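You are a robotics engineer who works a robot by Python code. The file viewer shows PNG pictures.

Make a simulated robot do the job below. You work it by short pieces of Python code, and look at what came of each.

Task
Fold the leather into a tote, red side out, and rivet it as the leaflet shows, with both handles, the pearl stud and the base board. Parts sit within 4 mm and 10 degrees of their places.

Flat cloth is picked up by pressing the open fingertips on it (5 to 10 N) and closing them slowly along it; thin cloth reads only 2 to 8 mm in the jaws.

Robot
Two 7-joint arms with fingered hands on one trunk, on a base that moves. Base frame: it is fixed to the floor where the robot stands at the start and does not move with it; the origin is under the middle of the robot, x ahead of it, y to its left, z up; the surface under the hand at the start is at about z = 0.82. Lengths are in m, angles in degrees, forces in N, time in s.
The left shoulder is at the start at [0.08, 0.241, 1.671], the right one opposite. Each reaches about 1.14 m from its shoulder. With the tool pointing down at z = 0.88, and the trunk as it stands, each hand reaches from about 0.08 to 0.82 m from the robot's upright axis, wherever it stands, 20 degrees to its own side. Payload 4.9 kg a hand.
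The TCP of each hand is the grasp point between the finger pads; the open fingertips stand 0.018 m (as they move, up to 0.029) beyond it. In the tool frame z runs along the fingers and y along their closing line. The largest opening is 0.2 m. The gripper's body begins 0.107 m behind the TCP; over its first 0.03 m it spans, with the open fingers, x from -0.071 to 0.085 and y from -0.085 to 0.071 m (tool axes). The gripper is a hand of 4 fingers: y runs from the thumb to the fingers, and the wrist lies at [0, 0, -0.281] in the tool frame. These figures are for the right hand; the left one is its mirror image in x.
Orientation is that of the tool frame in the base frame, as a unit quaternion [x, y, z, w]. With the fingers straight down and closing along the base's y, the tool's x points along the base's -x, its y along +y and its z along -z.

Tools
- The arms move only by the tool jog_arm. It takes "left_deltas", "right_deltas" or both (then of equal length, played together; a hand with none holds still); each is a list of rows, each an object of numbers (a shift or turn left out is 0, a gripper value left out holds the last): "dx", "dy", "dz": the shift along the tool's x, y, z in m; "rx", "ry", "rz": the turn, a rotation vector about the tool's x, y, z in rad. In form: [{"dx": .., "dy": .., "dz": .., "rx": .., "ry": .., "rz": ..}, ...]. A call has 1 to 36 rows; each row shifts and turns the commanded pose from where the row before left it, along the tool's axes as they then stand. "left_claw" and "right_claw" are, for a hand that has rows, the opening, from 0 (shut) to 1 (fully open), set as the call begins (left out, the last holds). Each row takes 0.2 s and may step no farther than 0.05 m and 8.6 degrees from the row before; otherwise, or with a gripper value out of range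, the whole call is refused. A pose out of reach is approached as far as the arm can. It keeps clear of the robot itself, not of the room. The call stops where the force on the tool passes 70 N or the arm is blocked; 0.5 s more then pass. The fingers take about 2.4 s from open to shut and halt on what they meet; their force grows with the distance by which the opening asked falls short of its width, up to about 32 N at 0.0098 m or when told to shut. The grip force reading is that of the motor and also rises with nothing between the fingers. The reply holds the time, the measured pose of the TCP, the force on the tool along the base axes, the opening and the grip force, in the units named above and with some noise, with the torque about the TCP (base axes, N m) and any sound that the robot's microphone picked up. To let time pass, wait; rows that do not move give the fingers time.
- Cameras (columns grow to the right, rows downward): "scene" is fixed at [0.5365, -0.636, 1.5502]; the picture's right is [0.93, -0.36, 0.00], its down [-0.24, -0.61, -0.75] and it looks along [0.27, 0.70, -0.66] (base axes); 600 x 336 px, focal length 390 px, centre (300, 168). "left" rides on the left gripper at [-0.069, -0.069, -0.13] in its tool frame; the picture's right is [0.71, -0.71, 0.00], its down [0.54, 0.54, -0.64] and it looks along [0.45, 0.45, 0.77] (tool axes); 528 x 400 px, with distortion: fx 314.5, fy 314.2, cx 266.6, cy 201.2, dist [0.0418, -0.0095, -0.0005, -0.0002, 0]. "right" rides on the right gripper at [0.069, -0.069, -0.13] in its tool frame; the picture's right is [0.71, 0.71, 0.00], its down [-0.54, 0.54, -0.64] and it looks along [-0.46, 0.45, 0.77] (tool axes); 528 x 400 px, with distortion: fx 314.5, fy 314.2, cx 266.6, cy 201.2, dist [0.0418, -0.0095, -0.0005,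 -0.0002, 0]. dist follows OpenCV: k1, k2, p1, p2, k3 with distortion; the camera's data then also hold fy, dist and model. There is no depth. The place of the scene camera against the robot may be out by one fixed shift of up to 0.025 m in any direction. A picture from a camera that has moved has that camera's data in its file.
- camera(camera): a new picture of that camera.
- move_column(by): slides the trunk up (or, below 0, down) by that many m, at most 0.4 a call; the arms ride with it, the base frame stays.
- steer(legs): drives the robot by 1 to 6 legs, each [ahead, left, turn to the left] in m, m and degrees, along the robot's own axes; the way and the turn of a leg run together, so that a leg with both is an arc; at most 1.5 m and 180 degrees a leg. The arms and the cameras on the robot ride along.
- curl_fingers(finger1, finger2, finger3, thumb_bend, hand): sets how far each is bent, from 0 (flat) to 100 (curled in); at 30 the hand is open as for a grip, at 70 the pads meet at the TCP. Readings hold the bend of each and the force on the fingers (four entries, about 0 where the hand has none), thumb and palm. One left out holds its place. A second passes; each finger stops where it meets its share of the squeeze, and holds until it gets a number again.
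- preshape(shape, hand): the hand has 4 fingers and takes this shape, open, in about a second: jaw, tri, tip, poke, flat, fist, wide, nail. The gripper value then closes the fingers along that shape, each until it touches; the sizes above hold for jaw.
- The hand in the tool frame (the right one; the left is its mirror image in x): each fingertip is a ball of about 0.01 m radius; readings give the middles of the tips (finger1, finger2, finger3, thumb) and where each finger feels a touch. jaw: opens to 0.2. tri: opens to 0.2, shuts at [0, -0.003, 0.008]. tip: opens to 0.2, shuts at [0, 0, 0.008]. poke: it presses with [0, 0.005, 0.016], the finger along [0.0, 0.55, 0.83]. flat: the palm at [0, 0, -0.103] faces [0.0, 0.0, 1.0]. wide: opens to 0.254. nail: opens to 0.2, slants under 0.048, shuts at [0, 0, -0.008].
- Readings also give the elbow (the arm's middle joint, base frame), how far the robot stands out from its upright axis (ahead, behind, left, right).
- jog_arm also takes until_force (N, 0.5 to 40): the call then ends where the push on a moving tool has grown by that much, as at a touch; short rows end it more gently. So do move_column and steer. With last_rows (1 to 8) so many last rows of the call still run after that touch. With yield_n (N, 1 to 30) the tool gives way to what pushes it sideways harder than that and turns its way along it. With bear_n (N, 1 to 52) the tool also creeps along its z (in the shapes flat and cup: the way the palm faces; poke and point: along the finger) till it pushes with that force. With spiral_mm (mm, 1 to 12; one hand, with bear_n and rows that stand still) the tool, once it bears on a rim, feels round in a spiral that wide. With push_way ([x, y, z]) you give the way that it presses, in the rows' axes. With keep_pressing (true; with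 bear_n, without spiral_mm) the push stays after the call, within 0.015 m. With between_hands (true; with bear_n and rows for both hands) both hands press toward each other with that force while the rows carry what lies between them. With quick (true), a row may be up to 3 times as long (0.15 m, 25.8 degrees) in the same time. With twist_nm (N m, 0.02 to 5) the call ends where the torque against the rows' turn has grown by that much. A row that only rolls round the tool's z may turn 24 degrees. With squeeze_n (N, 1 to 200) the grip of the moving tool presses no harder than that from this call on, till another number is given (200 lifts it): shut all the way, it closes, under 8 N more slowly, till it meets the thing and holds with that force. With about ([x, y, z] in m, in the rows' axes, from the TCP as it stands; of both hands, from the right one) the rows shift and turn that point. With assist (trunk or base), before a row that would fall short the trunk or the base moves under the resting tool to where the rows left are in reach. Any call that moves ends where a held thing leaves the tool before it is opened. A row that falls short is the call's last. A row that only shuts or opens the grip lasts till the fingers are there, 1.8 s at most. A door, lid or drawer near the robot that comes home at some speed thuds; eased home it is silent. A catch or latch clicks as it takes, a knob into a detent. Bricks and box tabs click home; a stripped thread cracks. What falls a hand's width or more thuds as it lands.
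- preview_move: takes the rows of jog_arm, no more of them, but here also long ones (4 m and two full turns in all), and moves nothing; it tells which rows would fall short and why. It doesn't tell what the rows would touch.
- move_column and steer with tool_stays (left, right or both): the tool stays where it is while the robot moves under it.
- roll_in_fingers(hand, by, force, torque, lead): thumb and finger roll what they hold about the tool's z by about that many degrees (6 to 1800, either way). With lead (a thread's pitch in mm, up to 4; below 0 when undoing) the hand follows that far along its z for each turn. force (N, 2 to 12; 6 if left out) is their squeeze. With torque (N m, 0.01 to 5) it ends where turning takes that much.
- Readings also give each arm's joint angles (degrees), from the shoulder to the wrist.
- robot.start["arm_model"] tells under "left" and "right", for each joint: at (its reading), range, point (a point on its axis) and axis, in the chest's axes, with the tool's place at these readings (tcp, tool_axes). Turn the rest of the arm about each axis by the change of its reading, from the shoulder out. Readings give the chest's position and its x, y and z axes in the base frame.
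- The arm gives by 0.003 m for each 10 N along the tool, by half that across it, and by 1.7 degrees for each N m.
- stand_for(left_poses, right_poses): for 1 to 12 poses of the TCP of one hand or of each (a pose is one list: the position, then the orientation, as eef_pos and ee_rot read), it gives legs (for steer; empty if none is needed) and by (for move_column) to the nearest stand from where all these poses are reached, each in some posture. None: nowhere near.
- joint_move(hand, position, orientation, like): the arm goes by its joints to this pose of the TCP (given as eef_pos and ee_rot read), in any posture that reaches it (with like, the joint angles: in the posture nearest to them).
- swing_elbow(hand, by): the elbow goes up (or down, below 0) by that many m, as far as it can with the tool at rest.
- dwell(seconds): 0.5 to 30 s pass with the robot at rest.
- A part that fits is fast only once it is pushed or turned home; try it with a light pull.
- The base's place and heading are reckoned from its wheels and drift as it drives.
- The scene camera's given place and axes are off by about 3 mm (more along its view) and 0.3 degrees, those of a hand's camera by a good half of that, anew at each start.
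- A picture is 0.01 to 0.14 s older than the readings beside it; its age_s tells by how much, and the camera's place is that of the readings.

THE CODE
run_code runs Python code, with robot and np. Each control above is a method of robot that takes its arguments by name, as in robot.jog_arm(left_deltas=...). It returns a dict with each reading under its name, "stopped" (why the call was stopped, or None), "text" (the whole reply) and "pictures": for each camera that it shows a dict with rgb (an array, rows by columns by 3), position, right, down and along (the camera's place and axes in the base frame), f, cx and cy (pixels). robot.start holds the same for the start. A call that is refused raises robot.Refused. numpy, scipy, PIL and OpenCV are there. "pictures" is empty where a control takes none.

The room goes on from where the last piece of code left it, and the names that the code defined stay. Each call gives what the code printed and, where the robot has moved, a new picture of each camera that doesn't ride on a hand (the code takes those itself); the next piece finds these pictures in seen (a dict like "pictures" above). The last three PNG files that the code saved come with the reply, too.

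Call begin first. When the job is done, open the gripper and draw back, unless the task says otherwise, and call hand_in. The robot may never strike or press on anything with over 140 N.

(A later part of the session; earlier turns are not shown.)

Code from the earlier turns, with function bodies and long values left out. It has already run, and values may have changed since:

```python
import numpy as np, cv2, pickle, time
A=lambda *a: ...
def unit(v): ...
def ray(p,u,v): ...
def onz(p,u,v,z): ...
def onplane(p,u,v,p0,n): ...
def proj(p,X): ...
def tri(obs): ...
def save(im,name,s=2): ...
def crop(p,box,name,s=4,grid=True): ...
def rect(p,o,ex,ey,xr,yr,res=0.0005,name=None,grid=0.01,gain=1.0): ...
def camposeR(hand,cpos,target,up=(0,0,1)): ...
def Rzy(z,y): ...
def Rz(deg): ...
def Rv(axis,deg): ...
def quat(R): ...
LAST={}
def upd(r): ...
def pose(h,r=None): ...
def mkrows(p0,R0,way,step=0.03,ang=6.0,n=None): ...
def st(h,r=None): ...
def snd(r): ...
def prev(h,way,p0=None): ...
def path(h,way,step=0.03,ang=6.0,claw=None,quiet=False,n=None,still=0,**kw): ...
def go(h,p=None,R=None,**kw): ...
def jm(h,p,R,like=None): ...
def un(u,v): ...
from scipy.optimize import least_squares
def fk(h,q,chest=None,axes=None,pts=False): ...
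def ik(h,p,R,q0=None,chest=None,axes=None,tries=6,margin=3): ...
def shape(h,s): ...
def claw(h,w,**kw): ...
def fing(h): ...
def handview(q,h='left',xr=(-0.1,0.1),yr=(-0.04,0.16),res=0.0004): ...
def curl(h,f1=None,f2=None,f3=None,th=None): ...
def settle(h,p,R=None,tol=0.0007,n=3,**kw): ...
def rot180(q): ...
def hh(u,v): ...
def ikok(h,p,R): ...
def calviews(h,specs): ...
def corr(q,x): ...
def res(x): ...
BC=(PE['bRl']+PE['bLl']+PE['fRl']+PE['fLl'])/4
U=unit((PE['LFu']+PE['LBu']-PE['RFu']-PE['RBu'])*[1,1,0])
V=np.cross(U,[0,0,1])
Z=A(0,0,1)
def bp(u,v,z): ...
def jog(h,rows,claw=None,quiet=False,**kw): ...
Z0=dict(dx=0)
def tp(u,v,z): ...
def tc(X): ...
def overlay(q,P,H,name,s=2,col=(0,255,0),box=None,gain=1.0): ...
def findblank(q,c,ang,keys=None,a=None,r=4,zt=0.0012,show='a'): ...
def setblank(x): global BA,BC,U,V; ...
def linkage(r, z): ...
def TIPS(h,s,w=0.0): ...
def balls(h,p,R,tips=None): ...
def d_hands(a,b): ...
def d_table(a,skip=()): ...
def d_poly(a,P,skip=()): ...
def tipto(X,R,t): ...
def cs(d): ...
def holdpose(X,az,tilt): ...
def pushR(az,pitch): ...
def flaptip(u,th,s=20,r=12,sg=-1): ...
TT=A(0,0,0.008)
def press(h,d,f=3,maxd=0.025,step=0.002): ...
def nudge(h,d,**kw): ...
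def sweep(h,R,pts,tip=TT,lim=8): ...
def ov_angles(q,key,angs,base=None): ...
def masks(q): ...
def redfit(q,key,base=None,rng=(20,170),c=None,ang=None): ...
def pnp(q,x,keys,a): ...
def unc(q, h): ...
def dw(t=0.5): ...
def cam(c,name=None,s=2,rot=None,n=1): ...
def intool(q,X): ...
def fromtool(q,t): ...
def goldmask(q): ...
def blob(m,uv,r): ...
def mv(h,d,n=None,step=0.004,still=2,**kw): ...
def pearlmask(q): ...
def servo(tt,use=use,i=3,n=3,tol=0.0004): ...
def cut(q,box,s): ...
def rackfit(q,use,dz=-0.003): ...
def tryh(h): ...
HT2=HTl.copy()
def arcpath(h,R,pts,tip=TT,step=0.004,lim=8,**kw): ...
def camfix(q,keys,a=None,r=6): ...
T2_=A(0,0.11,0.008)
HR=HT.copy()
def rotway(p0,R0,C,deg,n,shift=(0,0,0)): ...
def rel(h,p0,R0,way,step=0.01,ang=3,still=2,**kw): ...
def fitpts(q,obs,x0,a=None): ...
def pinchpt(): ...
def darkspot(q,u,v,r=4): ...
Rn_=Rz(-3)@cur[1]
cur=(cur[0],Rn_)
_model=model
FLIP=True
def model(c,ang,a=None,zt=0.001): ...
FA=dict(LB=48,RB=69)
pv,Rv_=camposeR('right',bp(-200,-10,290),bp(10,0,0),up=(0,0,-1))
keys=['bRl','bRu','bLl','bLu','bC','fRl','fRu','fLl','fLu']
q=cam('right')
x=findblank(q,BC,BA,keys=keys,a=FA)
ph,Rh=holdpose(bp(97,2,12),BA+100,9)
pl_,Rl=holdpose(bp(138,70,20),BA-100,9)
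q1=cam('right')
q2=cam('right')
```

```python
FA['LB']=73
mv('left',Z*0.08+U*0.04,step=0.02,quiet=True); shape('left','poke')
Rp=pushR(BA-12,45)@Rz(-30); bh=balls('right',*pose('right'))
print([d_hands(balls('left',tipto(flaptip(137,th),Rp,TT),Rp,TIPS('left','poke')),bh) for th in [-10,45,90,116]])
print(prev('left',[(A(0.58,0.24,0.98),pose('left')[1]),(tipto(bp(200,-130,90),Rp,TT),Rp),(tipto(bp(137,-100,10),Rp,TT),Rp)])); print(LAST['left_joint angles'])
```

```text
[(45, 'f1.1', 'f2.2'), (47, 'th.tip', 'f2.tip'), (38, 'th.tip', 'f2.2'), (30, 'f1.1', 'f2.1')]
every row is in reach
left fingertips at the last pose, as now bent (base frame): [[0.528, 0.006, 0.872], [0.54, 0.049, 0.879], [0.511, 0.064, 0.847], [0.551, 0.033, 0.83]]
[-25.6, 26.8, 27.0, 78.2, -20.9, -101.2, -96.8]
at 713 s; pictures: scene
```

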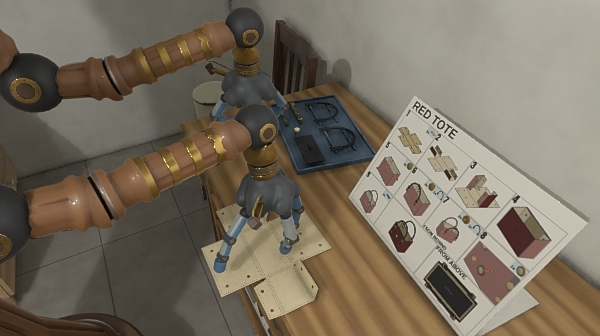

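```python
path('left',[(A(0.60,0.24,0.98),pose('left')[1]),(tipto(bp(220,-130,100),Rp,TT),Rp),(tipto(bp(137,-110,10),Rp,TT),Rp),(tipto(bp(137,-95,-20),Rp,TT),Rp)],ang=8,step=0.025); print(LAST['left_joint angles'])
arcpath('left',Rp,[bp(137,-63,-19)],step=0.008,lim=4)
q=cam('left'); overlay(q,*model(BC,BA,FA),'b',s=1.5)
arcpath('left',Rp,[flaptip(137,th,s=s_) for th,s_ in [(-8,26),(5,24),(20,22),(40,21),(60,21),(80,21),(100,21),(116,21)]]); q1=cam('left')
arcpath('left',Rp,[bp(137,-48,26),bp(137,-72,25)]); q2=cam('left')
save(np.hstack([overlay(q,ov_angles(q,'LF',[60,75,90,120]),{},None,s=2.3,box=(200,120,460,400),gain=1.4) for q in (q1,q2)]),'a',1); st('right')
```

```text
left t 719.2 p [0.5501 0.0334 0.8023] z [ 0.703 -0.065 -0.708] y [0.657 0.439 0.613] F [0.3, 0.4, 0.0] w 0.0001 gf 0.1 stop: None
[-17.3, -14.4, -12.7, 92.7, -31.1, -39.8, 70.2]
left tip [137.9 -62.7 -17.1] F [-0.3, -0.3, 0.4] ff [0.0, 0.1, 0.0, 0.0, 0.1] None
left tip [136.4 -35.6  26. ] F [-1.2, -0.6, 0.3] ff [0.0, 0.0, 0.0, 0.0, 1.2] None
left tip [139.2 -72.3  24.5] F [0.0, -1.0, -0.6] ff [0.0, 0.0, 0.1, 0.0, 0.0] None
right t 728.9 p [ 0.6854 -0.0979  0.8563] z [ 0.044 -0.135 -0.99 ] y [-0.288  0.947 -0.142] F [0.1, 0.2, 3.5] w 0.1253 gf 2.0 stop: None
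at 729 s; pictures: scene, b.png, a.png
```

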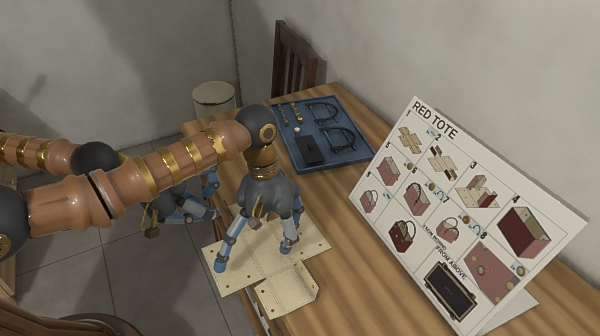

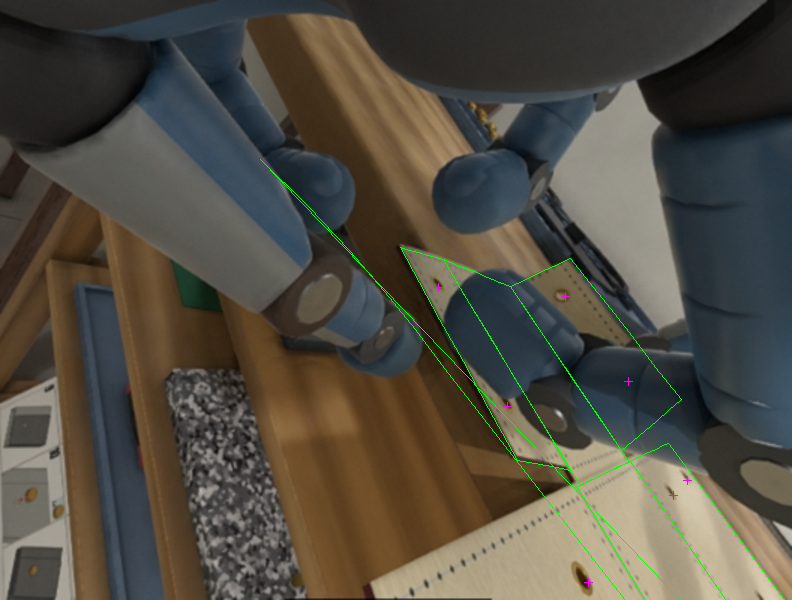

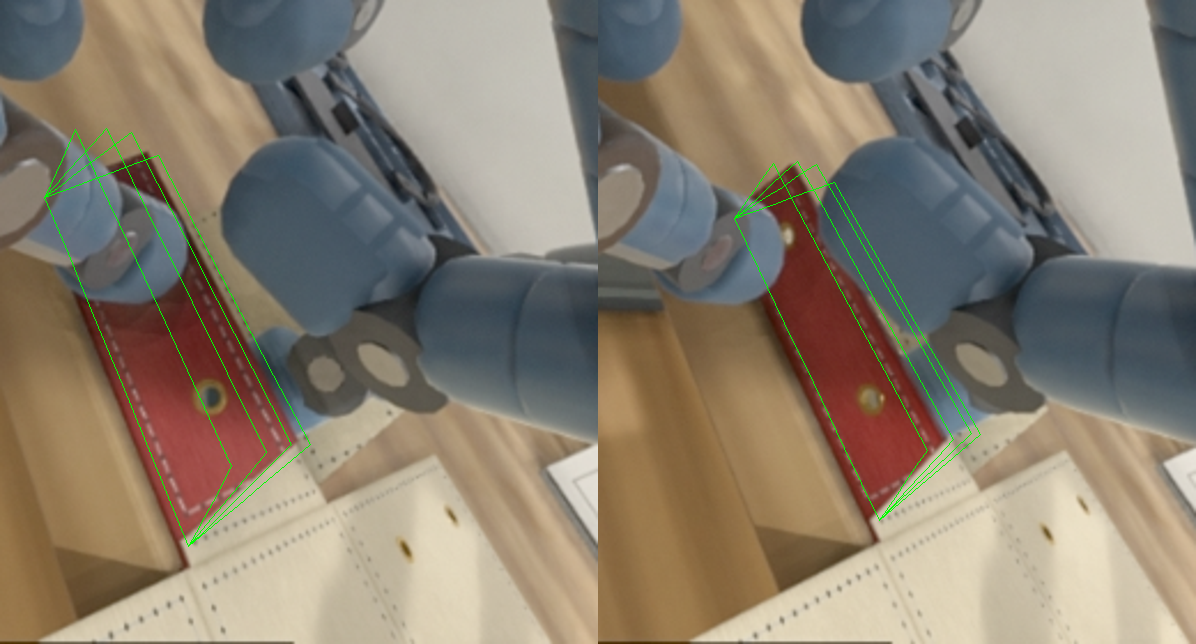

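```python
FA['LF']=72
go('left',tipto(bp(220,-130,110),Rp,TT),Rp,quiet=True)
mv('right',Z*0.09,step=0.02,quiet=True); shape('right','poke')
Rpr=pushR(BA+12,45)@Rz(30)
path('right',[(A(0.66,-0.28,0.98),pose('right')[1]),(tipto(bp(-200,-130,100),Rpr,TT),Rpr)],ang=8); print(LAST['right_joint angles'])
shape('left','jaw'); claw('left',0.2); curl('left',15,30,62,62)
ph,Rh=holdpose(bp(-97,2,12),BA-100,10)
print(prev('left',[(A(0.64,0.1,0.98),Rh),(ph,Rh)]))
print([d_hands(balls('right',tipto(flaptip(-137,th),Rpr,TT),Rpr,TIPS('right','poke')),balls('left',ph,Rh,HT2)) for th in [-10,45,90,116]],d_poly(balls('left',ph,Rh,HT2),model(BC,BA,FA)[0],['f2']))
```

```text
right t 738.7 p [ 0.5564 -0.3072  0.9273] z [ 0.669  0.228 -0.708] y [ 0.741 -0.277  0.611] F [0.2, -0.9, 1.3] w 0.0001 gf 0.2 stop: None
[8.1, -18.7, 11.7, 113.5, 33.4, -60.3, -14.2]
every row is in reach
left fingertips at the last pose, as now bent (base frame): [[0.648, -0.078, 0.847], [0.683, -0.117, 0.84], [0.715, -0.082, 0.85], [0.687, -0.051, 0.855]]
[(46, 'f1.1', 'f2.2'), (48, 'th.tip', 'f2.tip'), (38, 'th.tip', 'f2.2'), (30, 'f1.1', 'f2.1')] (18, 'f3.tip', 'B')
at 745 s; pictures: scene
```

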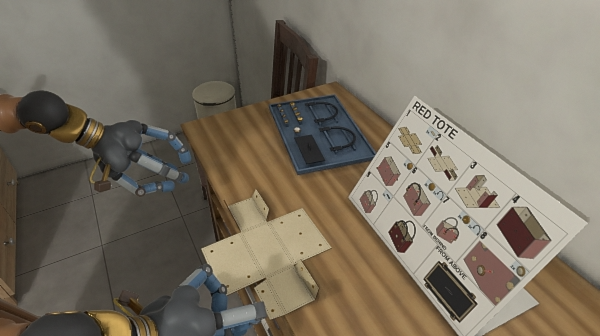

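```python
path('left',[(A(0.62,0.12,1.0),Rh),(ph+Z*0.07,Rh),(ph+Z*0.012,Rh)],ang=8); fing('left'); print(LAST['left_joint angles'])
press('left',-Z,3); mv('left',-Z*0.003); fing('left')
path('right',[(tipto(bp(-137,-110,10),Rpr,TT),Rpr),(tipto(bp(-137,-95,-20),Rpr,TT),Rpr)],step=0.02)
arcpath('right',Rpr,[bp(-137,-63,-19)],step=0.008,lim=4)
arcpath('right',Rpr,[flaptip(-137,th,s=s_) for th,s_ in [(-8,26),(5,24),(20,22),(40,21),(60,21),(80,21),(100,21),(116,21)]]); q1=cam('right')
arcpath('right',Rpr,[bp(-137,-48,26),bp(-137,-72,25)]); q2=cam('right')
save(np.hstack([overlay(q,ov_angles(q,'RF',[60,75,90,120]),{},None,s=2.3,box=(68,120,328,400),gain=1.4) for q in (q1,q2)]),'a',1); st('left')
```

```text
left t 751.0 p [ 0.6847 -0.0824  0.8696] z [ 0.009  0.181 -0.983] y [-0.057 -0.982 -0.181] F [0.6, -0.4, 0.0] w 0.0799 gf 0.1 stop: None
left fingers w 0.0799 gf 0.1 bend [38.0, 38.0, 62.0, 62.0] tips [[-0.09, -0.0003, 0.0113], [0.0, 0.0897, 0.0117], [0.0297, 0.0003, 0.0082], [-0.0004, -0.0302, 0.0088]] ff [0.1, 0.1, 0.0, 0.1, 0.0, 0.0]
[-36.3, 36.6, 9.8, 47.8, -15.3, -88.4, -63.7]
left t 752.9 p [ 0.6847 -0.0814  0.8596] z [ 0.009  0.179 -0.984] y [-0.059 -0.982 -0.179] F [-0.2, -0.2, -0.2] w 0.0951 gf 0.2 stop: stopped in row 7 (left hand): the force on the tool changed by as much as was asked; the commanded pose now lies on the row's line, as far along as the tool got
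left t 754.0 p [ 0.6859 -0.082   0.8582] z [ 0.009  0.171 -0.985] y [-0.055 -0.984 -0.171] F [-0.5, 1.9, 3.3] w 0.1035 gf 1.9 stop: None
left fingers w 0.1035 gf 1.9 bend [27.0, 35.0, 62.0, 62.0] tips [[-0.1147, 0.0003, 0.0029], [-0.0001, 0.0987, 0.01], [0.0297, 0.0003, 0.0082], [-0.0004, -0.0302, 0.0088]] ff [0.0, 4.3, 0.0, 0.0, 0.0, 0.0]
right t 756.1 p [ 0.5782 -0.2404  0.8054] z [ 0.67   0.229 -0.706] y [ 0.74  -0.274  0.614] F [-0.2, 0.5, 0.0] w 0.0001 gf 0.1 stop: None
right tip [-138.6  -63.1  -17.1] F [-0.1, 0.7, 0.1] ff [0.0, 0.0, 0.1, 0.1, 0.1] None
right tip [-135.1  -34.4   23.7] F [-1.3, -0.6, 1.0] ff [0.0, 0.0, 0.0, 0.0, 1.1] None
right tip [-135.8  -72.5   24.9] F [-0.3, 0.7, 0.4] ff [0.0, 0.0, 0.1, 0.1, 0.0] None
left t 766.1 p [ 0.6851 -0.0828  0.8602] z [ 0.011  0.169 -0.986] y [-0.055 -0.984 -0.169] F [-0.3, 0.6, 3.6] w 0.1111 gf 1.9 stop: None
at 766 s; pictures: scene, a.png
```

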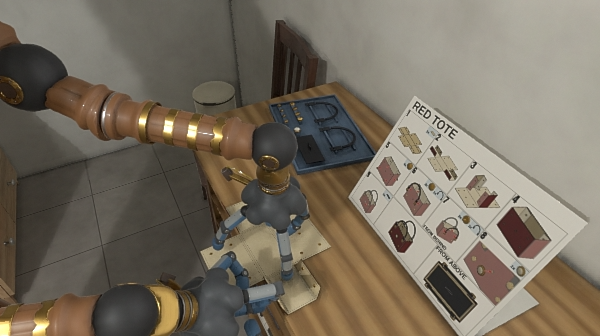

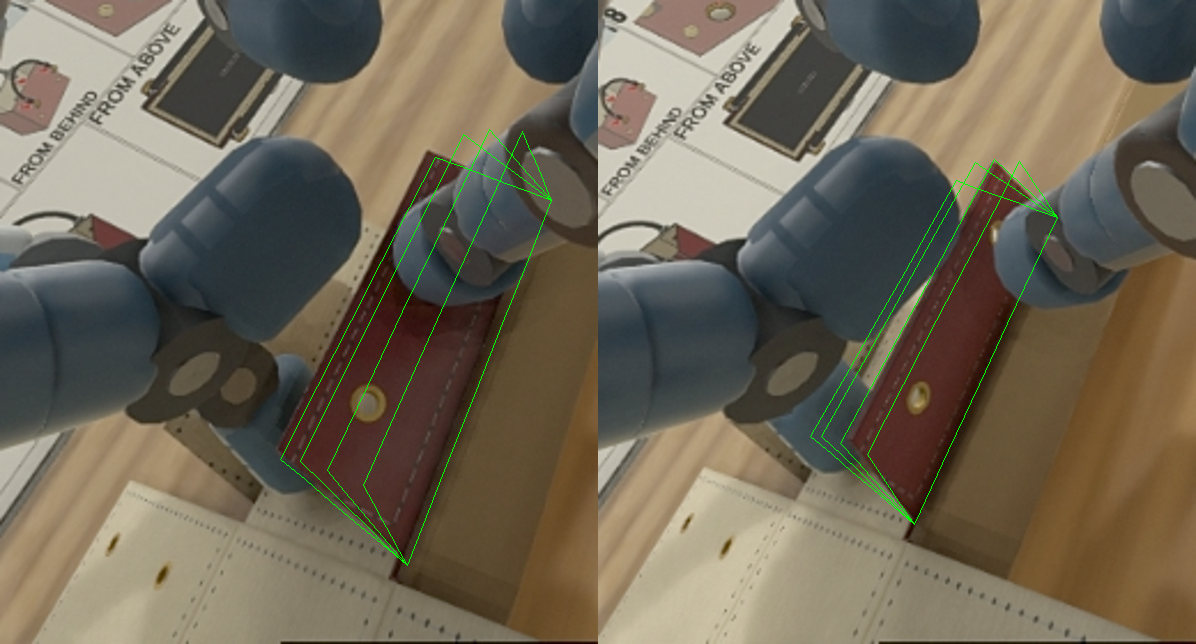

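```python
FA['RF']=72
go('right',tipto(bp(-200,-130,110),Rpr,TT),Rpr,quiet=True,squeeze_n=200)
mv('left',Z*0.06,step=0.02,quiet=True,squeeze_n=200)
ph,Rh=holdpose(bp(48,75,12),BA-120,15)
bh=balls('left',ph,Rh,HT2); print(ik('left',ph,Rh),d_poly(bh,model(BC,BA,FA)[0],['f2']),d_table(bh,['f2']))
def sidepose(sg,sig,s=83,w=20,tilt=None,v=-35):
    c_,s_=cs(sig); X=bp(sg*(70+s*c_-w*s_),v,1+s*s_+w*c_)
    tilt=np.interp(sig,[0,30,110],[0,0,14]) if tilt is None else tilt
    R=Rzy(-Z*cs(tilt)[0]+sg*U*cs(tilt)[1],V); return tipto(X,R,TT),R
for sig in [0,30,60,90,110,120]:
    b=balls('right',*sidepose(-1,sig),TIPS('right','tipsq',0)); Pm=model(BC,BA,{**FA,'R':sig,'RF':88})[0]; del Pm['RF']
    print(sig,d_hands(b,bh),d_poly(b,Pm),d_table(b),ik('right',*sidepose(-1,sig),q0=[20,40,-60,50,40,-80,0],tries=1))
```

```text
(np.float64(0.0), array([-22.,  38.,   5.,  43., -18., -80., -92.])) (40, 'f1.tip', 'LB') (29, 'f3.tip')
0 (112, 'f1.tip', 'f2.1') (8, 'f2.tip', 'R') (10, 'f2.tip') (np.float64(0.0), array([ 44.,  24., -62.,  79.,  21., -90.,  10.]))
30 (102, 'f1.tip', 'f2.1') (7, 'f2.tip', 'R') (48, 'f2.tip') (np.float64(0.0), array([ 49.,  31., -77.,  84.,  30., -92.,  20.]))
60 (77, 'wrist', 'wrist') (8, 'f2.tip', 'R') (63, 'f1.tip') (np.float64(0.0), array([ 44.,  34., -80.,  88.,  29., -96.,  29.]))
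90 (33, 'wrist', 'wrist') (8, 'f2.tip', 'R') (53, 'f1.tip') (np.float64(0.0), array([ 37.,  38., -84.,  86.,  29., -97.,  39.]))
110 (13, 'wrist', 'wrist') (4, 'f1.tip', 'LF') (35, 'f1.tip') (np.float64(0.0), array([  29.,   33.,  -76.,   83.,   21., -100.,   37.]))
120 (9, 'wrist', 'wrist') (-3, 'f1.tip', 'LF') (25, 'f1.tip') (np.float64(0.0), array([ 27.,  33., -75.,  81.,  20., -99.,  38.]))
at 769 s; pictures: scene
```

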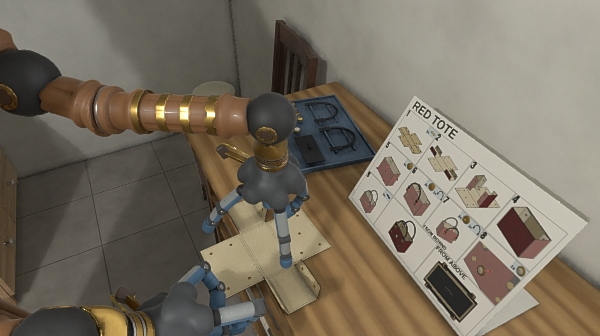

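```python
ph,Rh=holdpose(bp(48,95,12),BA-120,12)
go('left',ph+Z*0.05,Rh,ang=8,quiet=True); go('left',ph+Z*0.012,Rh,quiet=True); fing('left')
press('left',-Z,3); mv('left',-Z*0.003); fing('left')
shape('right','tip'); claw('right',0.17)
p0,R0_=sidepose(-1,0)
path('right',[(p0+Z*0.10,R0_)],ang=8); go('right',p0,R0_,step=0.01,until_force=3)
jog('right',[Z0]*4,claw=0,squeeze_n=4); fing('right')
sp=lambda sig: sidepose(-1,sig,tilt=np.interp(sig,[0,30,110],[0,0,6]))
rel('right',*sp(0),[sp(s_) for s_ in range(5,91,5)],until_force=6); fing('right'); st('left')
q=cam('left'); overlay(q,*model(BC,BA,{**FA,'R':90,'RF':88}),'a')
```

```text
left fingers w 0.1209 gf 0.1 bend [15.0, 30.0, 62.0, 62.0] tips [[-0.1323, 0.0008, -0.0038], [0.0004, 0.1084, 0.0074], [0.0297, 0.0003, 0.0082], [-0.0004, -0.0302, 0.0088]] ff [0.0, 0.0, 0.0, 0.1, 0.0, 0.0]
left t 773.6 p [0.794  0.0668 0.8617] z [ 0.085  0.194 -0.977] y [-0.387 -0.898 -0.211] F [-0.3, -0.8, 0.5] w 0.1209 gf 0.2 stop: stopped in row 8 (left hand): the force on the tool changed by as much as was asked; the commanded pose now lies on the row's line, as far along as the tool got
left t 774.7 p [0.7934 0.0662 0.8613] z [ 0.082  0.182 -0.98 ] y [-0.389 -0.899 -0.2  ] F [0.8, 0.7, 4.5] w 0.1209 gf 2.3 stop: None
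left fingers w 0.1209 gf 2.3 bend [15.0, 30.0, 62.0, 62.0] tips [[-0.1323, 0.0008, -0.0038], [0.0001, 0.1085, 0.009], [0.0297, 0.0003, 0.0082], [-0.0004, -0.0302, 0.0088]] ff [0.0, 4.8, 0.0, 0.0, 0.0, 0.0]
right t 780.8 p [ 0.6471 -0.2492  0.9478] z [ 0.003  0.    -1.   ] y [0.993 0.116 0.003] F [0.3, 0.6, 0.2] w 0.0347 gf 0.1 stop: None
right t 785.3 p [ 0.6479 -0.2454  0.8504] z [ 0.001  0.001 -1.   ] y [0.993 0.116 0.001] F [0.6, -0.2, 0.2] w 0.0347 gf 0.1 stop: None
right t 787.6 p [ 0.6474 -0.2458  0.8505] z [ 0.001  0.001 -1.   ] y [0.993 0.116 0.001] F [0.7, 0.1, -0.6] w 0.0 gf 4.0 stop: None
right tip w 0.0 gf 4.0 bend [13.0, 70.0, 16.0, 70.0] tips [[0.1315, 0.0003, -0.0026], [0.0001, 0.0088, 0.0091], [-0.1298, -0.0002, -0.0018], [-0.0001, -0.0086, 0.0089]] ff [0.1, 5.2, 0.1, 0.0, 4.6, 0.1]
right t 793.5 p [ 0.6369 -0.1425  0.9136] z [ 0.006 -0.08  -0.997] y [ 0.994  0.112 -0.003] F [-1.9, -0.3, 1.8] w 0.0 gf 4.1 stop: None
right tip w 0.0 gf 4.1 bend [16.0, 70.0, 19.0, 70.0] tips [[0.1288, 0.0, 0.001], [-0.0009, 0.0083, 0.0088], [-0.1258, -0.0004, 0.0007], [-0.0001, -0.0086, 0.0089]] ff [0.0, 4.7, 0.0, 0.0, 6.7, 0.1]
left t 793.5 p [0.7927 0.0655 0.8611] z [ 0.079  0.179 -0.981] y [-0.388 -0.901 -0.196] F [1.0, -2.0, 4.2] w 0.1209 gf 1.6 stop: None
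at 794 s; pictures: scene, a.png
```

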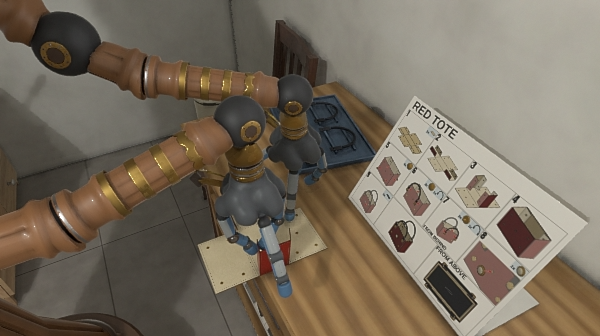

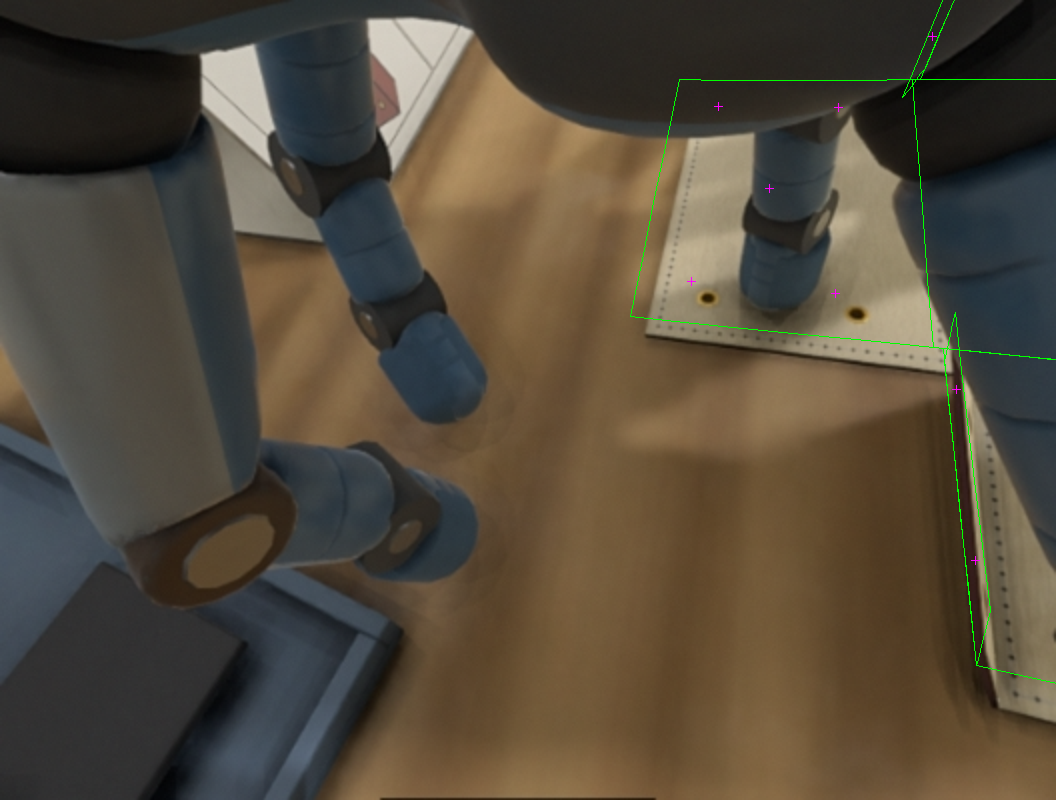

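```python
q=cam('right'); overlay(q,*model(BC,BA,{**FA,'R':90,'RF':88}),'a'); crop(cam('scene'),(180,170,340,310),'b',s=5)
```

```text
at 794 s; pictures: a.png, b.png
```

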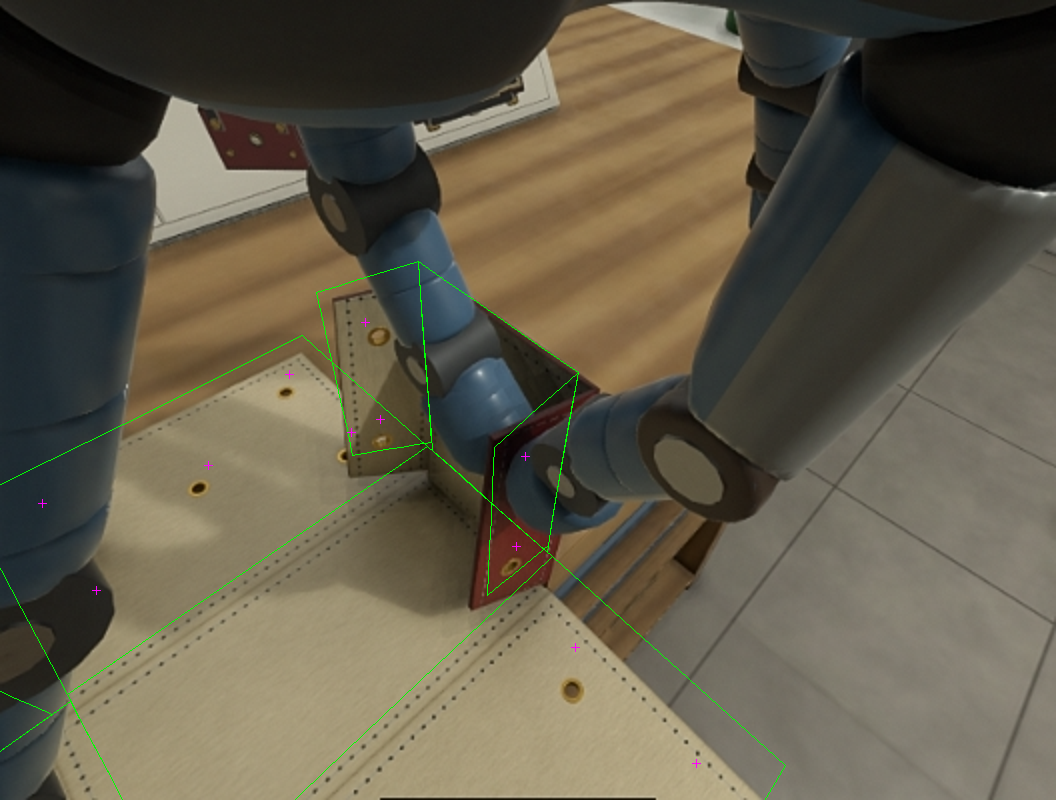

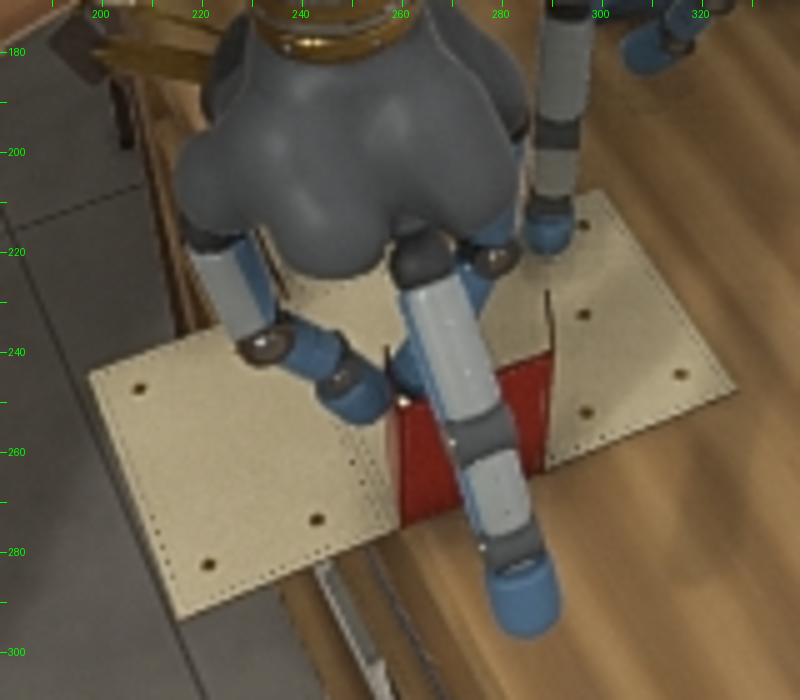

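```python
x=fitpts(q,{'bRu':(286,392),'bC':(198,488),'fRl':(571,690)},A(BC[0],BC[1],BA)); setblank(x)
def fitang(q,obs,a,free):
    s=least_squares(lambda y:np.concatenate([proj(q,model(BC,BA,{**a,**dict(zip(free,y))},0.001)[1][k])-hh(*d) for k,d in obs.items()]),[a[k] for k in free]); print(dict(zip(free,np.round(s.x,1))),np.round(s.fun,1)); return dict(zip(free,s.x))
an=fitang(q,{'RBu':(379,337),'RBl':(381,441),'RFl':(511,566)},{**FA,'R':85,'RF':95},['R','RB','RF'])
t=fromtool(q,TT)-BC; tu,tv,tz=1000*A(t@U,t@V,t@Z); print(tu,tv,tz)
Hh=bp(-70,0,1); cur=(q['tp'],q['tR']); ims=[]
for da in [12,10,8]:
    pn=Hh+Rv(V,-da if (Rv(V,-da)@Z)@U>0 else da)@(fromtool(q,TT)-Hh); Rn_=cur[1]
    if len(ims)==0: pn=pn+V*(-35-tv)/1000
    nxt=(tipto(pn,Rn_,TT),Rn_); r=rel('right',*cur,[nxt],step=0.003,until_force=4); fing('right'); q=cam('right'); cur=(q['tp'],q['tR'])
    ims.append(overlay(q,{a:model(BC,BA,{**FA,'R':a})[0]['RB'] for a in [90,100,110,120]},{k:v for k,v in model(BC,BA)[1].items() if k[0] in 'fb'},None,s=1.7,box=(80,110,360,380)))
    if r['stopped']: break
save(np.hstack(ims),'a',1)
```

```text
[ 0.6559 -0.0834  5.3044] [-0.5 -0.6 -0.3 -0.6  0.6  0.4] [-88.5  34.9   0. ]
{'R': np.float64(84.4), 'RB': np.float64(73.8), 'RF': np.float64(100.6)} [ 0.1 -0.1  0.7 -0.3 -0.7  0.5]
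-58.54614019965878 -26.710169342886644 84.3883141409938
right t 795.5 p [ 0.6254 -0.1284  0.9077] z [ 0.006 -0.078 -0.997] y [ 0.994  0.112 -0.003] F [-0.5, -0.1, 0.0] w 0.0 gf 4.0 stop: None
right tip w 0.0 gf 4.0 bend [16.0, 70.0, 19.0, 70.0] tips [[0.1288, 0.0, 0.001], [0.0009, 0.008, 0.008], [-0.1258, -0.0004, 0.0007], [-0.0001, -0.0086, 0.0089]] ff [0.0, 4.4, 0.0, 0.0, 4.6, 0.0]
right t 797.1 p [ 0.6245 -0.1145  0.9034] z [ 0.006 -0.078 -0.997] y [ 0.994  0.112 -0.003] F [-0.6, 0.0, 0.4] w 0.0 gf 3.8 stop: None
right tip w 0.0 gf 3.8 bend [16.0, 70.0, 19.0, 70.0] tips [[0.1288, 0.0, 0.001], [-0.0005, 0.0082, 0.0088], [-0.1258, -0.0004, 0.0007], [-0.0001, -0.0086, 0.0089]] ff [0.1, 4.6, 0.1, 0.1, 5.1, 0.0]
right t 798.6 p [ 0.6236 -0.1069  0.898 ] z [ 0.006 -0.078 -0.997] y [ 0.994  0.112 -0.003] F [-0.4, 0.2, 1.1] w 0.0 gf 4.0 stop: stopped in row 5 (right hand): the force on the tool changed by as much as was asked; the commanded pose now lies on the row's line, as far along as the tool got
right tip w 0.0 gf 4.0 bend [16.0, 70.0, 19.0, 70.0] tips [[0.1288, 0.0, 0.001], [-0.0005, 0.0082, 0.0088], [-0.1258, -0.0004, 0.0007], [-0.0001, -0.0086, 0.0089]] ff [0.0, 4.9, 0.0, 0.0, 5.5, 0.0]
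at 799 s; pictures: scene, a.png
```

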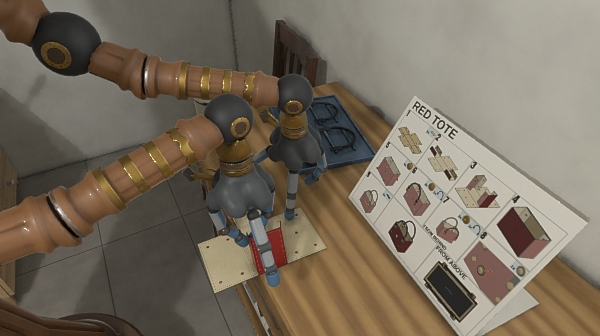

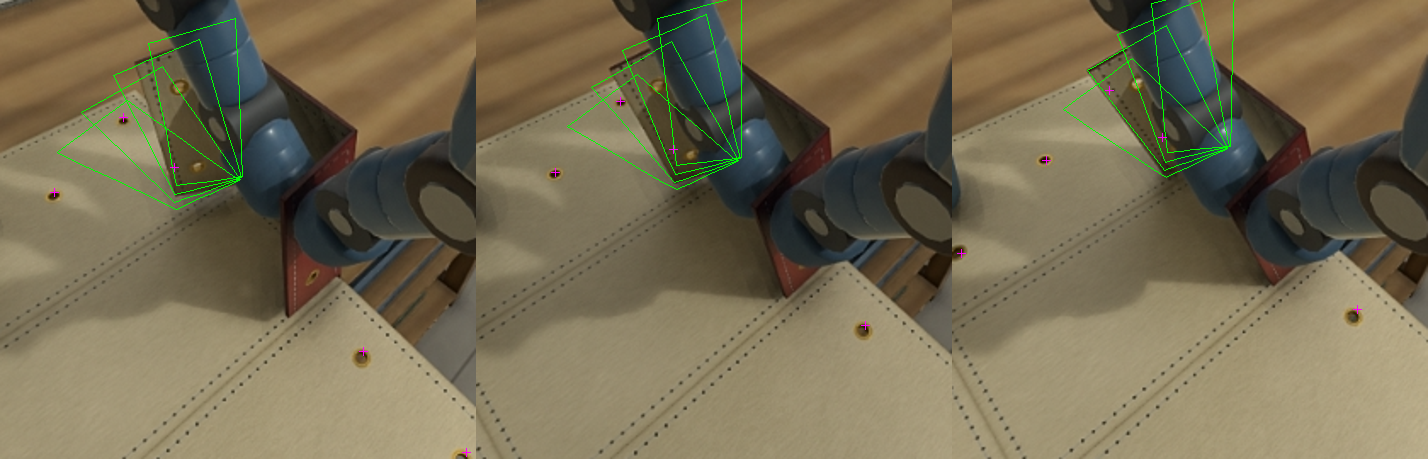

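```python
X0=fromtool(q,TT); sgn=1 if (Rv(V,10)@Z)@U<0 else -1
w=[(tipto(Hh+Rv(V,sgn*a)@(X0-Hh),cur[1],TT),cur[1]) for a in range(4,33,4)]
rel('right',*cur,w,until_force=5)
jog('right',[Z0]*4,claw=0.13,quiet=True); mv('right',Z*0.06+U*-0.008,step=0.01,quiet=True,squeeze_n=200)
mv('left',Z*0.09+U*0.03,step=0.015,quiet=True)
pv,Rv_=camposeR('right',bp(-230,-10,300),bp(10,0,30),up=(0,0,-1)); go('right',pv,Rv_,ang=8); shape('right','jaw')
q=cam('right'); x=findblank(q,BC,BA,keys=['bRu','bLl','bLu','bC','fRl','fRu','fLl','fLu'],a={**FA,'R':70}); setblank(x)
```

```text
right t 801.1 p [ 0.6281 -0.1505  0.9132] z [ 0.007 -0.076 -0.997] y [ 0.993  0.114 -0.002] F [0.7, 0.8, -0.8] w 0.0 gf 4.1 stop: None
right t 811.5 p [ 0.6626 -0.2135  0.991 ] z [-0.001  0.032 -0.999] y [-0.745  0.667  0.022] F [0.0, 0.6, 0.7] w 0.0262 gf 0.0 stop: None
blank [ 0.6569 -0.0856  5.9138] 8 res 1.2 0.34 table coords [-90.8  35.6   0. ]
at 813 s; pictures: scene, a.png
```

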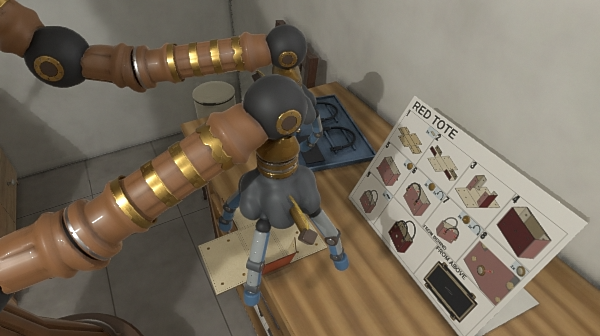

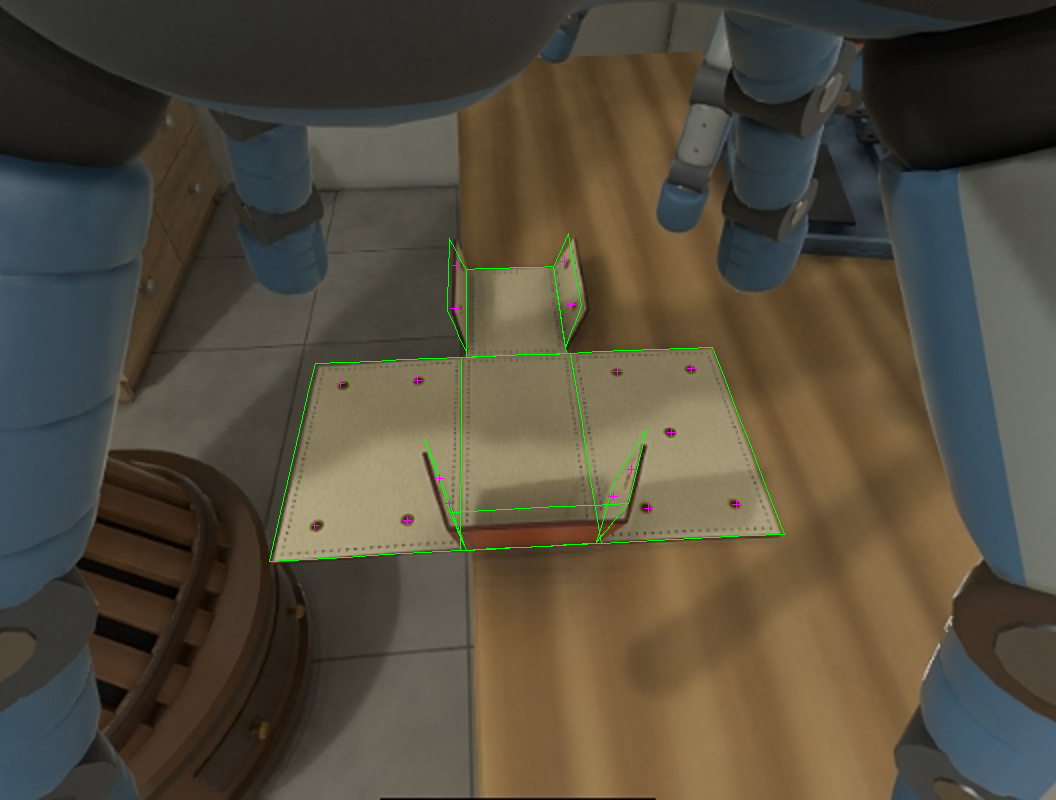

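```python
FA['R']=67
ph,Rh=holdpose(bp(-45,90,12),BA+120,12); bh=balls('right',ph,Rh,HR); print(ik('right',ph,Rh),d_poly(bh,model(BC,BA,FA)[0],['f2']))
sp=lambda sig: sidepose(1,sig,s=84,w=22,tilt=np.interp(sig,[0,40,80,110],[0,-3,-12,-14]),v=-37)
Tq=np.array([[-0.129,0,0],[0,0.009,0.008],[0.129,0,0],[0,-0.009,0.008]])
for sig in [0,30,60,75,90,100,110]:
    b=balls('left',*sp(sig),Tq); Pm=model(BC,BA,{**FA,'L':sig,'LF':85})[0]; del Pm['LF']
    print(sig,d_hands(b,bh),d_poly(b,Pm),d_poly(b,{k:Pm[k] for k in ['R','RF']}),d_table(b),ik('left',*sp(sig),q0=[-20,20,20,80,0,-90,0],tries=1))
```

```text
(np.float64(0.0), array([   1.,   37.,  -19.,   46.,    0.,  -77., -112.])) (50, 'palm', 'RB')
0 (119, 'f1.tip', 'f2.1') (10, 'f2.tip', 'L') (58, 'f1.tip', 'RF') (12, 'f2.tip') (np.float64(0.0), array([-31.,  13.,  15.,  82.,  -3., -95.,  21.]))
30 (113, 'f1.tip', 'f2.1') (10, 'f2.tip', 'L') (54, 'f1.tip', 'RF') (51, 'f2.tip') (np.float64(0.0), array([-32.,  14.,  15.,  87.,  -1., -99.,  23.]))
60 (108, 'f1.1', 'palm') (10, 'f2.tip', 'L') (33, 'f1.tip', 'RF') (64, 'f3.tip') (np.float64(0.0), array([-33.,  15.,  15.,  88.,   3., -99.,  25.]))
75 (97, 'f1.2', 'palm') (9, 'f2.tip', 'L') (19, 'f1.tip', 'RF') (60, 'f3.tip') (np.float64(0.0), array([-33.,  15.,  15.,  88.,   6., -98.,  25.]))
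90 (89, 'f1.1', 'palm') (7, 'f2.1', 'L') (9, 'f1.tip', 'RF') (53, 'f3.tip') (np.float64(0.0), array([-34.,  16.,  14.,  86.,   8., -96.,  27.]))
100 (86, 'f1.1', 'palm') (3, 'f2.1', 'L') (8, 'f1.tip', 'RF') (46, 'f3.tip') (np.float64(0.0), array([-34.,  16.,  14.,  84.,   8., -94.,  27.]))
110 (85, 'f1.1', 'palm') (0, 'f2.1', 'L') (7, 'f1.tip', 'RF') (37, 'f3.tip') (np.float64(0.0), array([-34.,  17.,  13.,  82.,   9., -92.,  28.]))
at 813 s; pictures: none, as the robot has not moved
```

```python
claw('right',0.2); curl('right',12,30,62,62); dw(2.5)
shape('left','tip'); claw('left',0.17)
p0,R0_=sp(0)
go('left',p0+Z*0.10+U*0.02,R0_,ang=8)
path('right',[(ph+Z*0.13,Rh),(ph+Z*0.012,Rh)],ang=8); fing('right')
press('right',-Z,3); mv('right',-Z*0.003); fing('right')
go('left',p0+Z*0.05,R0_,quiet=True); go('left',p0,R0_,step=0.01,until_force=3)
jog('left',[Z0]*4,claw=0,squeeze_n=4); fing('left')
rel('left',*sp(0),[sp(s_) for s_ in range(5,86,5)],until_force=6); fing('left'); st('right')
q=cam('left'); overlay(q,*model(BC,BA,{**FA,'L':85,'LF':85}),'a')
```

```text
left t 827.5 p [0.6028 0.0831 0.955 ] z [-0.001 -0.004 -1.   ] y [ 0.994  0.11  -0.002] F [0.4, 0.1, -0.3] w 0.0341 gf 0.1 stop: None
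right t 830.1 p [ 0.8121 -0.2063  0.875 ] z [ 0.125 -0.173 -0.977] y [-0.572  0.792 -0.213] F [-0.1, -0.3, 0.0] w 0.1258 gf 0.1 stop: None
right fingers w 0.1258 gf 0.1 bend [12.0, 30.0, 62.0, 62.0] tips [[0.1374, 0.0004, -0.0083], [0.0008, 0.1094, 0.0083], [-0.0297, 0.0006, 0.0073], [0.0003, -0.0304, 0.0094]] ff [0.0, 0.1, 0.0, 0.0, 0.0, 0.0]
right t 832.2 p [ 0.8127 -0.2056  0.8638] z [ 0.123 -0.171 -0.978] y [-0.574  0.791 -0.211] F [0.8, 0.9, 0.1] w 0.1258 gf 0.0 stop: stopped in row 8 (right hand): the force on the tool changed by as much as was asked; the commanded pose now lies on the row's line, as far along as the tool got
right t 832.9 p [ 0.8134 -0.2043  0.8621] z [ 0.118 -0.165 -0.979] y [-0.573  0.794 -0.203] F [0.3, -0.4, 3.5] w 0.1258 gf 0.9 stop: None
right fingers w 0.1258 gf 0.9 bend [12.0, 30.0, 62.0, 62.0] tips [[0.1374, 0.0004, -0.0083], [0.0008, 0.1094, 0.0083], [-0.0297, 0.0006, 0.0073], [0.0003, -0.0304, 0.0094]] ff [0.1, 3.2, 0.0, 0.0, 0.0, 0.0]
left t 836.5 p [0.6051 0.0634 0.8472] z [ 0.002 -0.004 -1.   ] y [0.994 0.107 0.001] F [-0.3, 0.0, 0.3] w 0.0341 gf 0.2 stop: None
left t 838.8 p [0.6048 0.0633 0.8472] z [ 0.    -0.003 -1.   ] y [ 0.994  0.107 -0.   ] F [-0.2, -0.2, 0.3] w 0.0 gf 3.9 stop: None
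left tip w 0.0 gf 3.9 bend [14.0, 69.0, 17.0, 70.0] tips [[-0.1332, 0.0002, -0.0032], [-0.0004, 0.0104, 0.0082], [0.1279, -0.0002, -0.0006], [0.0006, -0.0067, 0.0093]] ff [0.1, 3.9, 0.1, 0.1, 4.3, 0.1]
left t 844.8 p [ 0.6166 -0.0337  0.9112] z [ 0.026 -0.208 -0.978] y [0.994 0.106 0.004] F [0.0, 1.6, -1.1] w 0.0 gf 3.8 stop: None
left tip w 0.0 gf 3.8 bend [18.0, 69.0, 19.0, 70.0] tips [[-0.127, -0.0007, 0.0012], [-0.0011, 0.0106, 0.007], [0.126, 0.0001, 0.0013], [0.0006, -0.0067, 0.0093]] ff [0.0, 3.7, 0.0, 0.0, 3.8, 0.0]
right t 844.8 p [ 0.812  -0.2078  0.86  ] z [ 0.118 -0.165 -0.979] y [-0.575  0.793 -0.203] F [0.2, 0.2, 4.2] w 0.1258 gf 1.8 stop: None
at 845 s; pictures: scene, a.png
```

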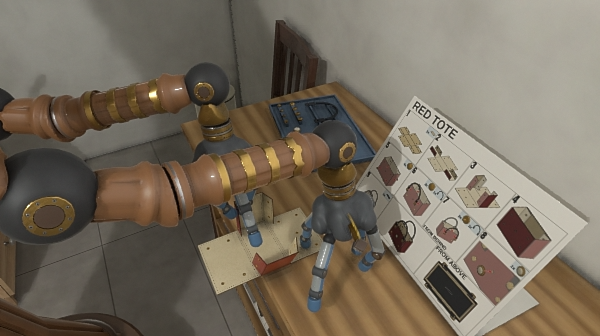

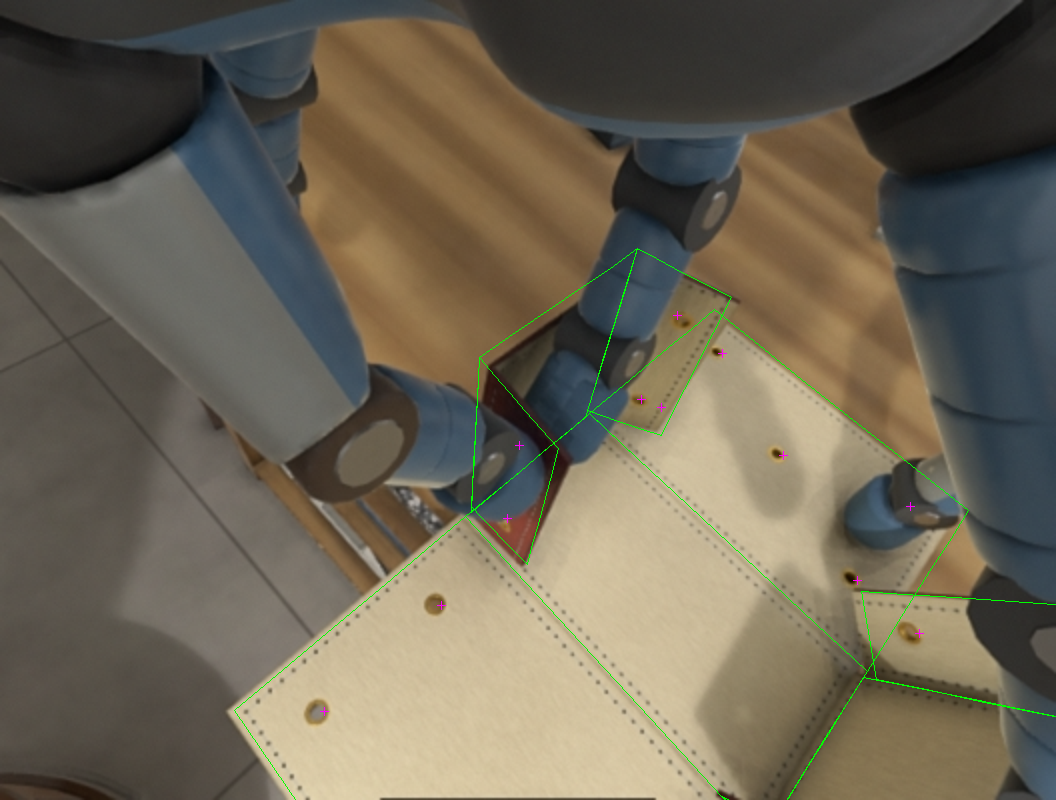

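```python
r=rel('left',*sp(85),[sp(s_) for s_ in range(88,113,3)],step=0.003,until_force=3.5); fing('left')
q=cam('left'); overlay(q,{a:model(BC,BA,{**FA,'L':a})[0]['LB'] for a in [90,100,110,120]},{},'b',s=3,box=(200,110,460,330))
Hh=bp(70,0,1); X0=fromtool(q,TT); sgn=1 if (Rv(V,10)@Z)@U>0 else -1; cur=(q['tp'],q['tR'])
w=[(tipto(Hh+Rv(V,sgn*a)@(X0-Hh),cur[1],TT),cur[1]) for a in range(4,33,4)]
rel('left',*cur,w,until_force=5)
jog('left',[Z0]*4,claw=0.13,quiet=True); mv('left',Z*0.06+U*0.01,step=0.01,quiet=True,squeeze_n=200)
mv('left',Z*0.03+U*0.15,step=0.03,quiet=True)
mv('right',Z*0.12,step=0.015,quiet=True)
pv,Rv_=camposeR('right',bp(-100,-10,350),bp(40,0,30),up=(0,0,-1)); go('right',pv,Rv_,ang=8); shape('right','jaw')
FA['L']=67
q=cam('right'); x=findblank(q,BC,BA,keys=['bRu','bLl','bLu','bC','fRl','fRu','fLl','fLu'],a=FA); setblank(x)
```

```text
left t 848.7 p [ 0.62   -0.0643  0.901 ] z [ 0.024 -0.238 -0.971] y [ 0.994  0.105 -0.001] F [0.1, -0.4, -0.2] w 0.0 gf 3.7 stop: stopped in row 17 (left hand): the force on the tool changed by as much as was asked; the commanded pose now lies on the row's line, as far along as the tool got
left tip w 0.0 gf 3.7 bend [17.0, 69.0, 17.0, 70.0] tips [[-0.1287, 0.0001, -0.0012], [0.0001, 0.0111, 0.0086], [0.128, 0.0004, -0.0004], [0.0, -0.0072, 0.0077]] ff [0.1, 4.1, 0.0, 0.0, 4.2, 0.0]
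left t 851.6 p [ 0.6159 -0.0193  0.9174] z [ 0.025 -0.239 -0.971] y [ 0.994  0.105 -0.   ] F [0.2, 0.7, -0.8] w 0.0 gf 3.6 stop: None
right t 863.8 p [ 0.6554 -0.128   1.0211] z [ 0.012 -0.282 -0.959] y [-0.729  0.654 -0.201] F [0.0, -0.3, -0.1] w 0.1258 gf 0.0 stop: None
blank [ 0.6639 -0.0849  7.635 ] 8 res 0.9 0.27 table coords [-91.   42.6   0. ]
at 865 s; pictures: scene, b.png, a.png
```

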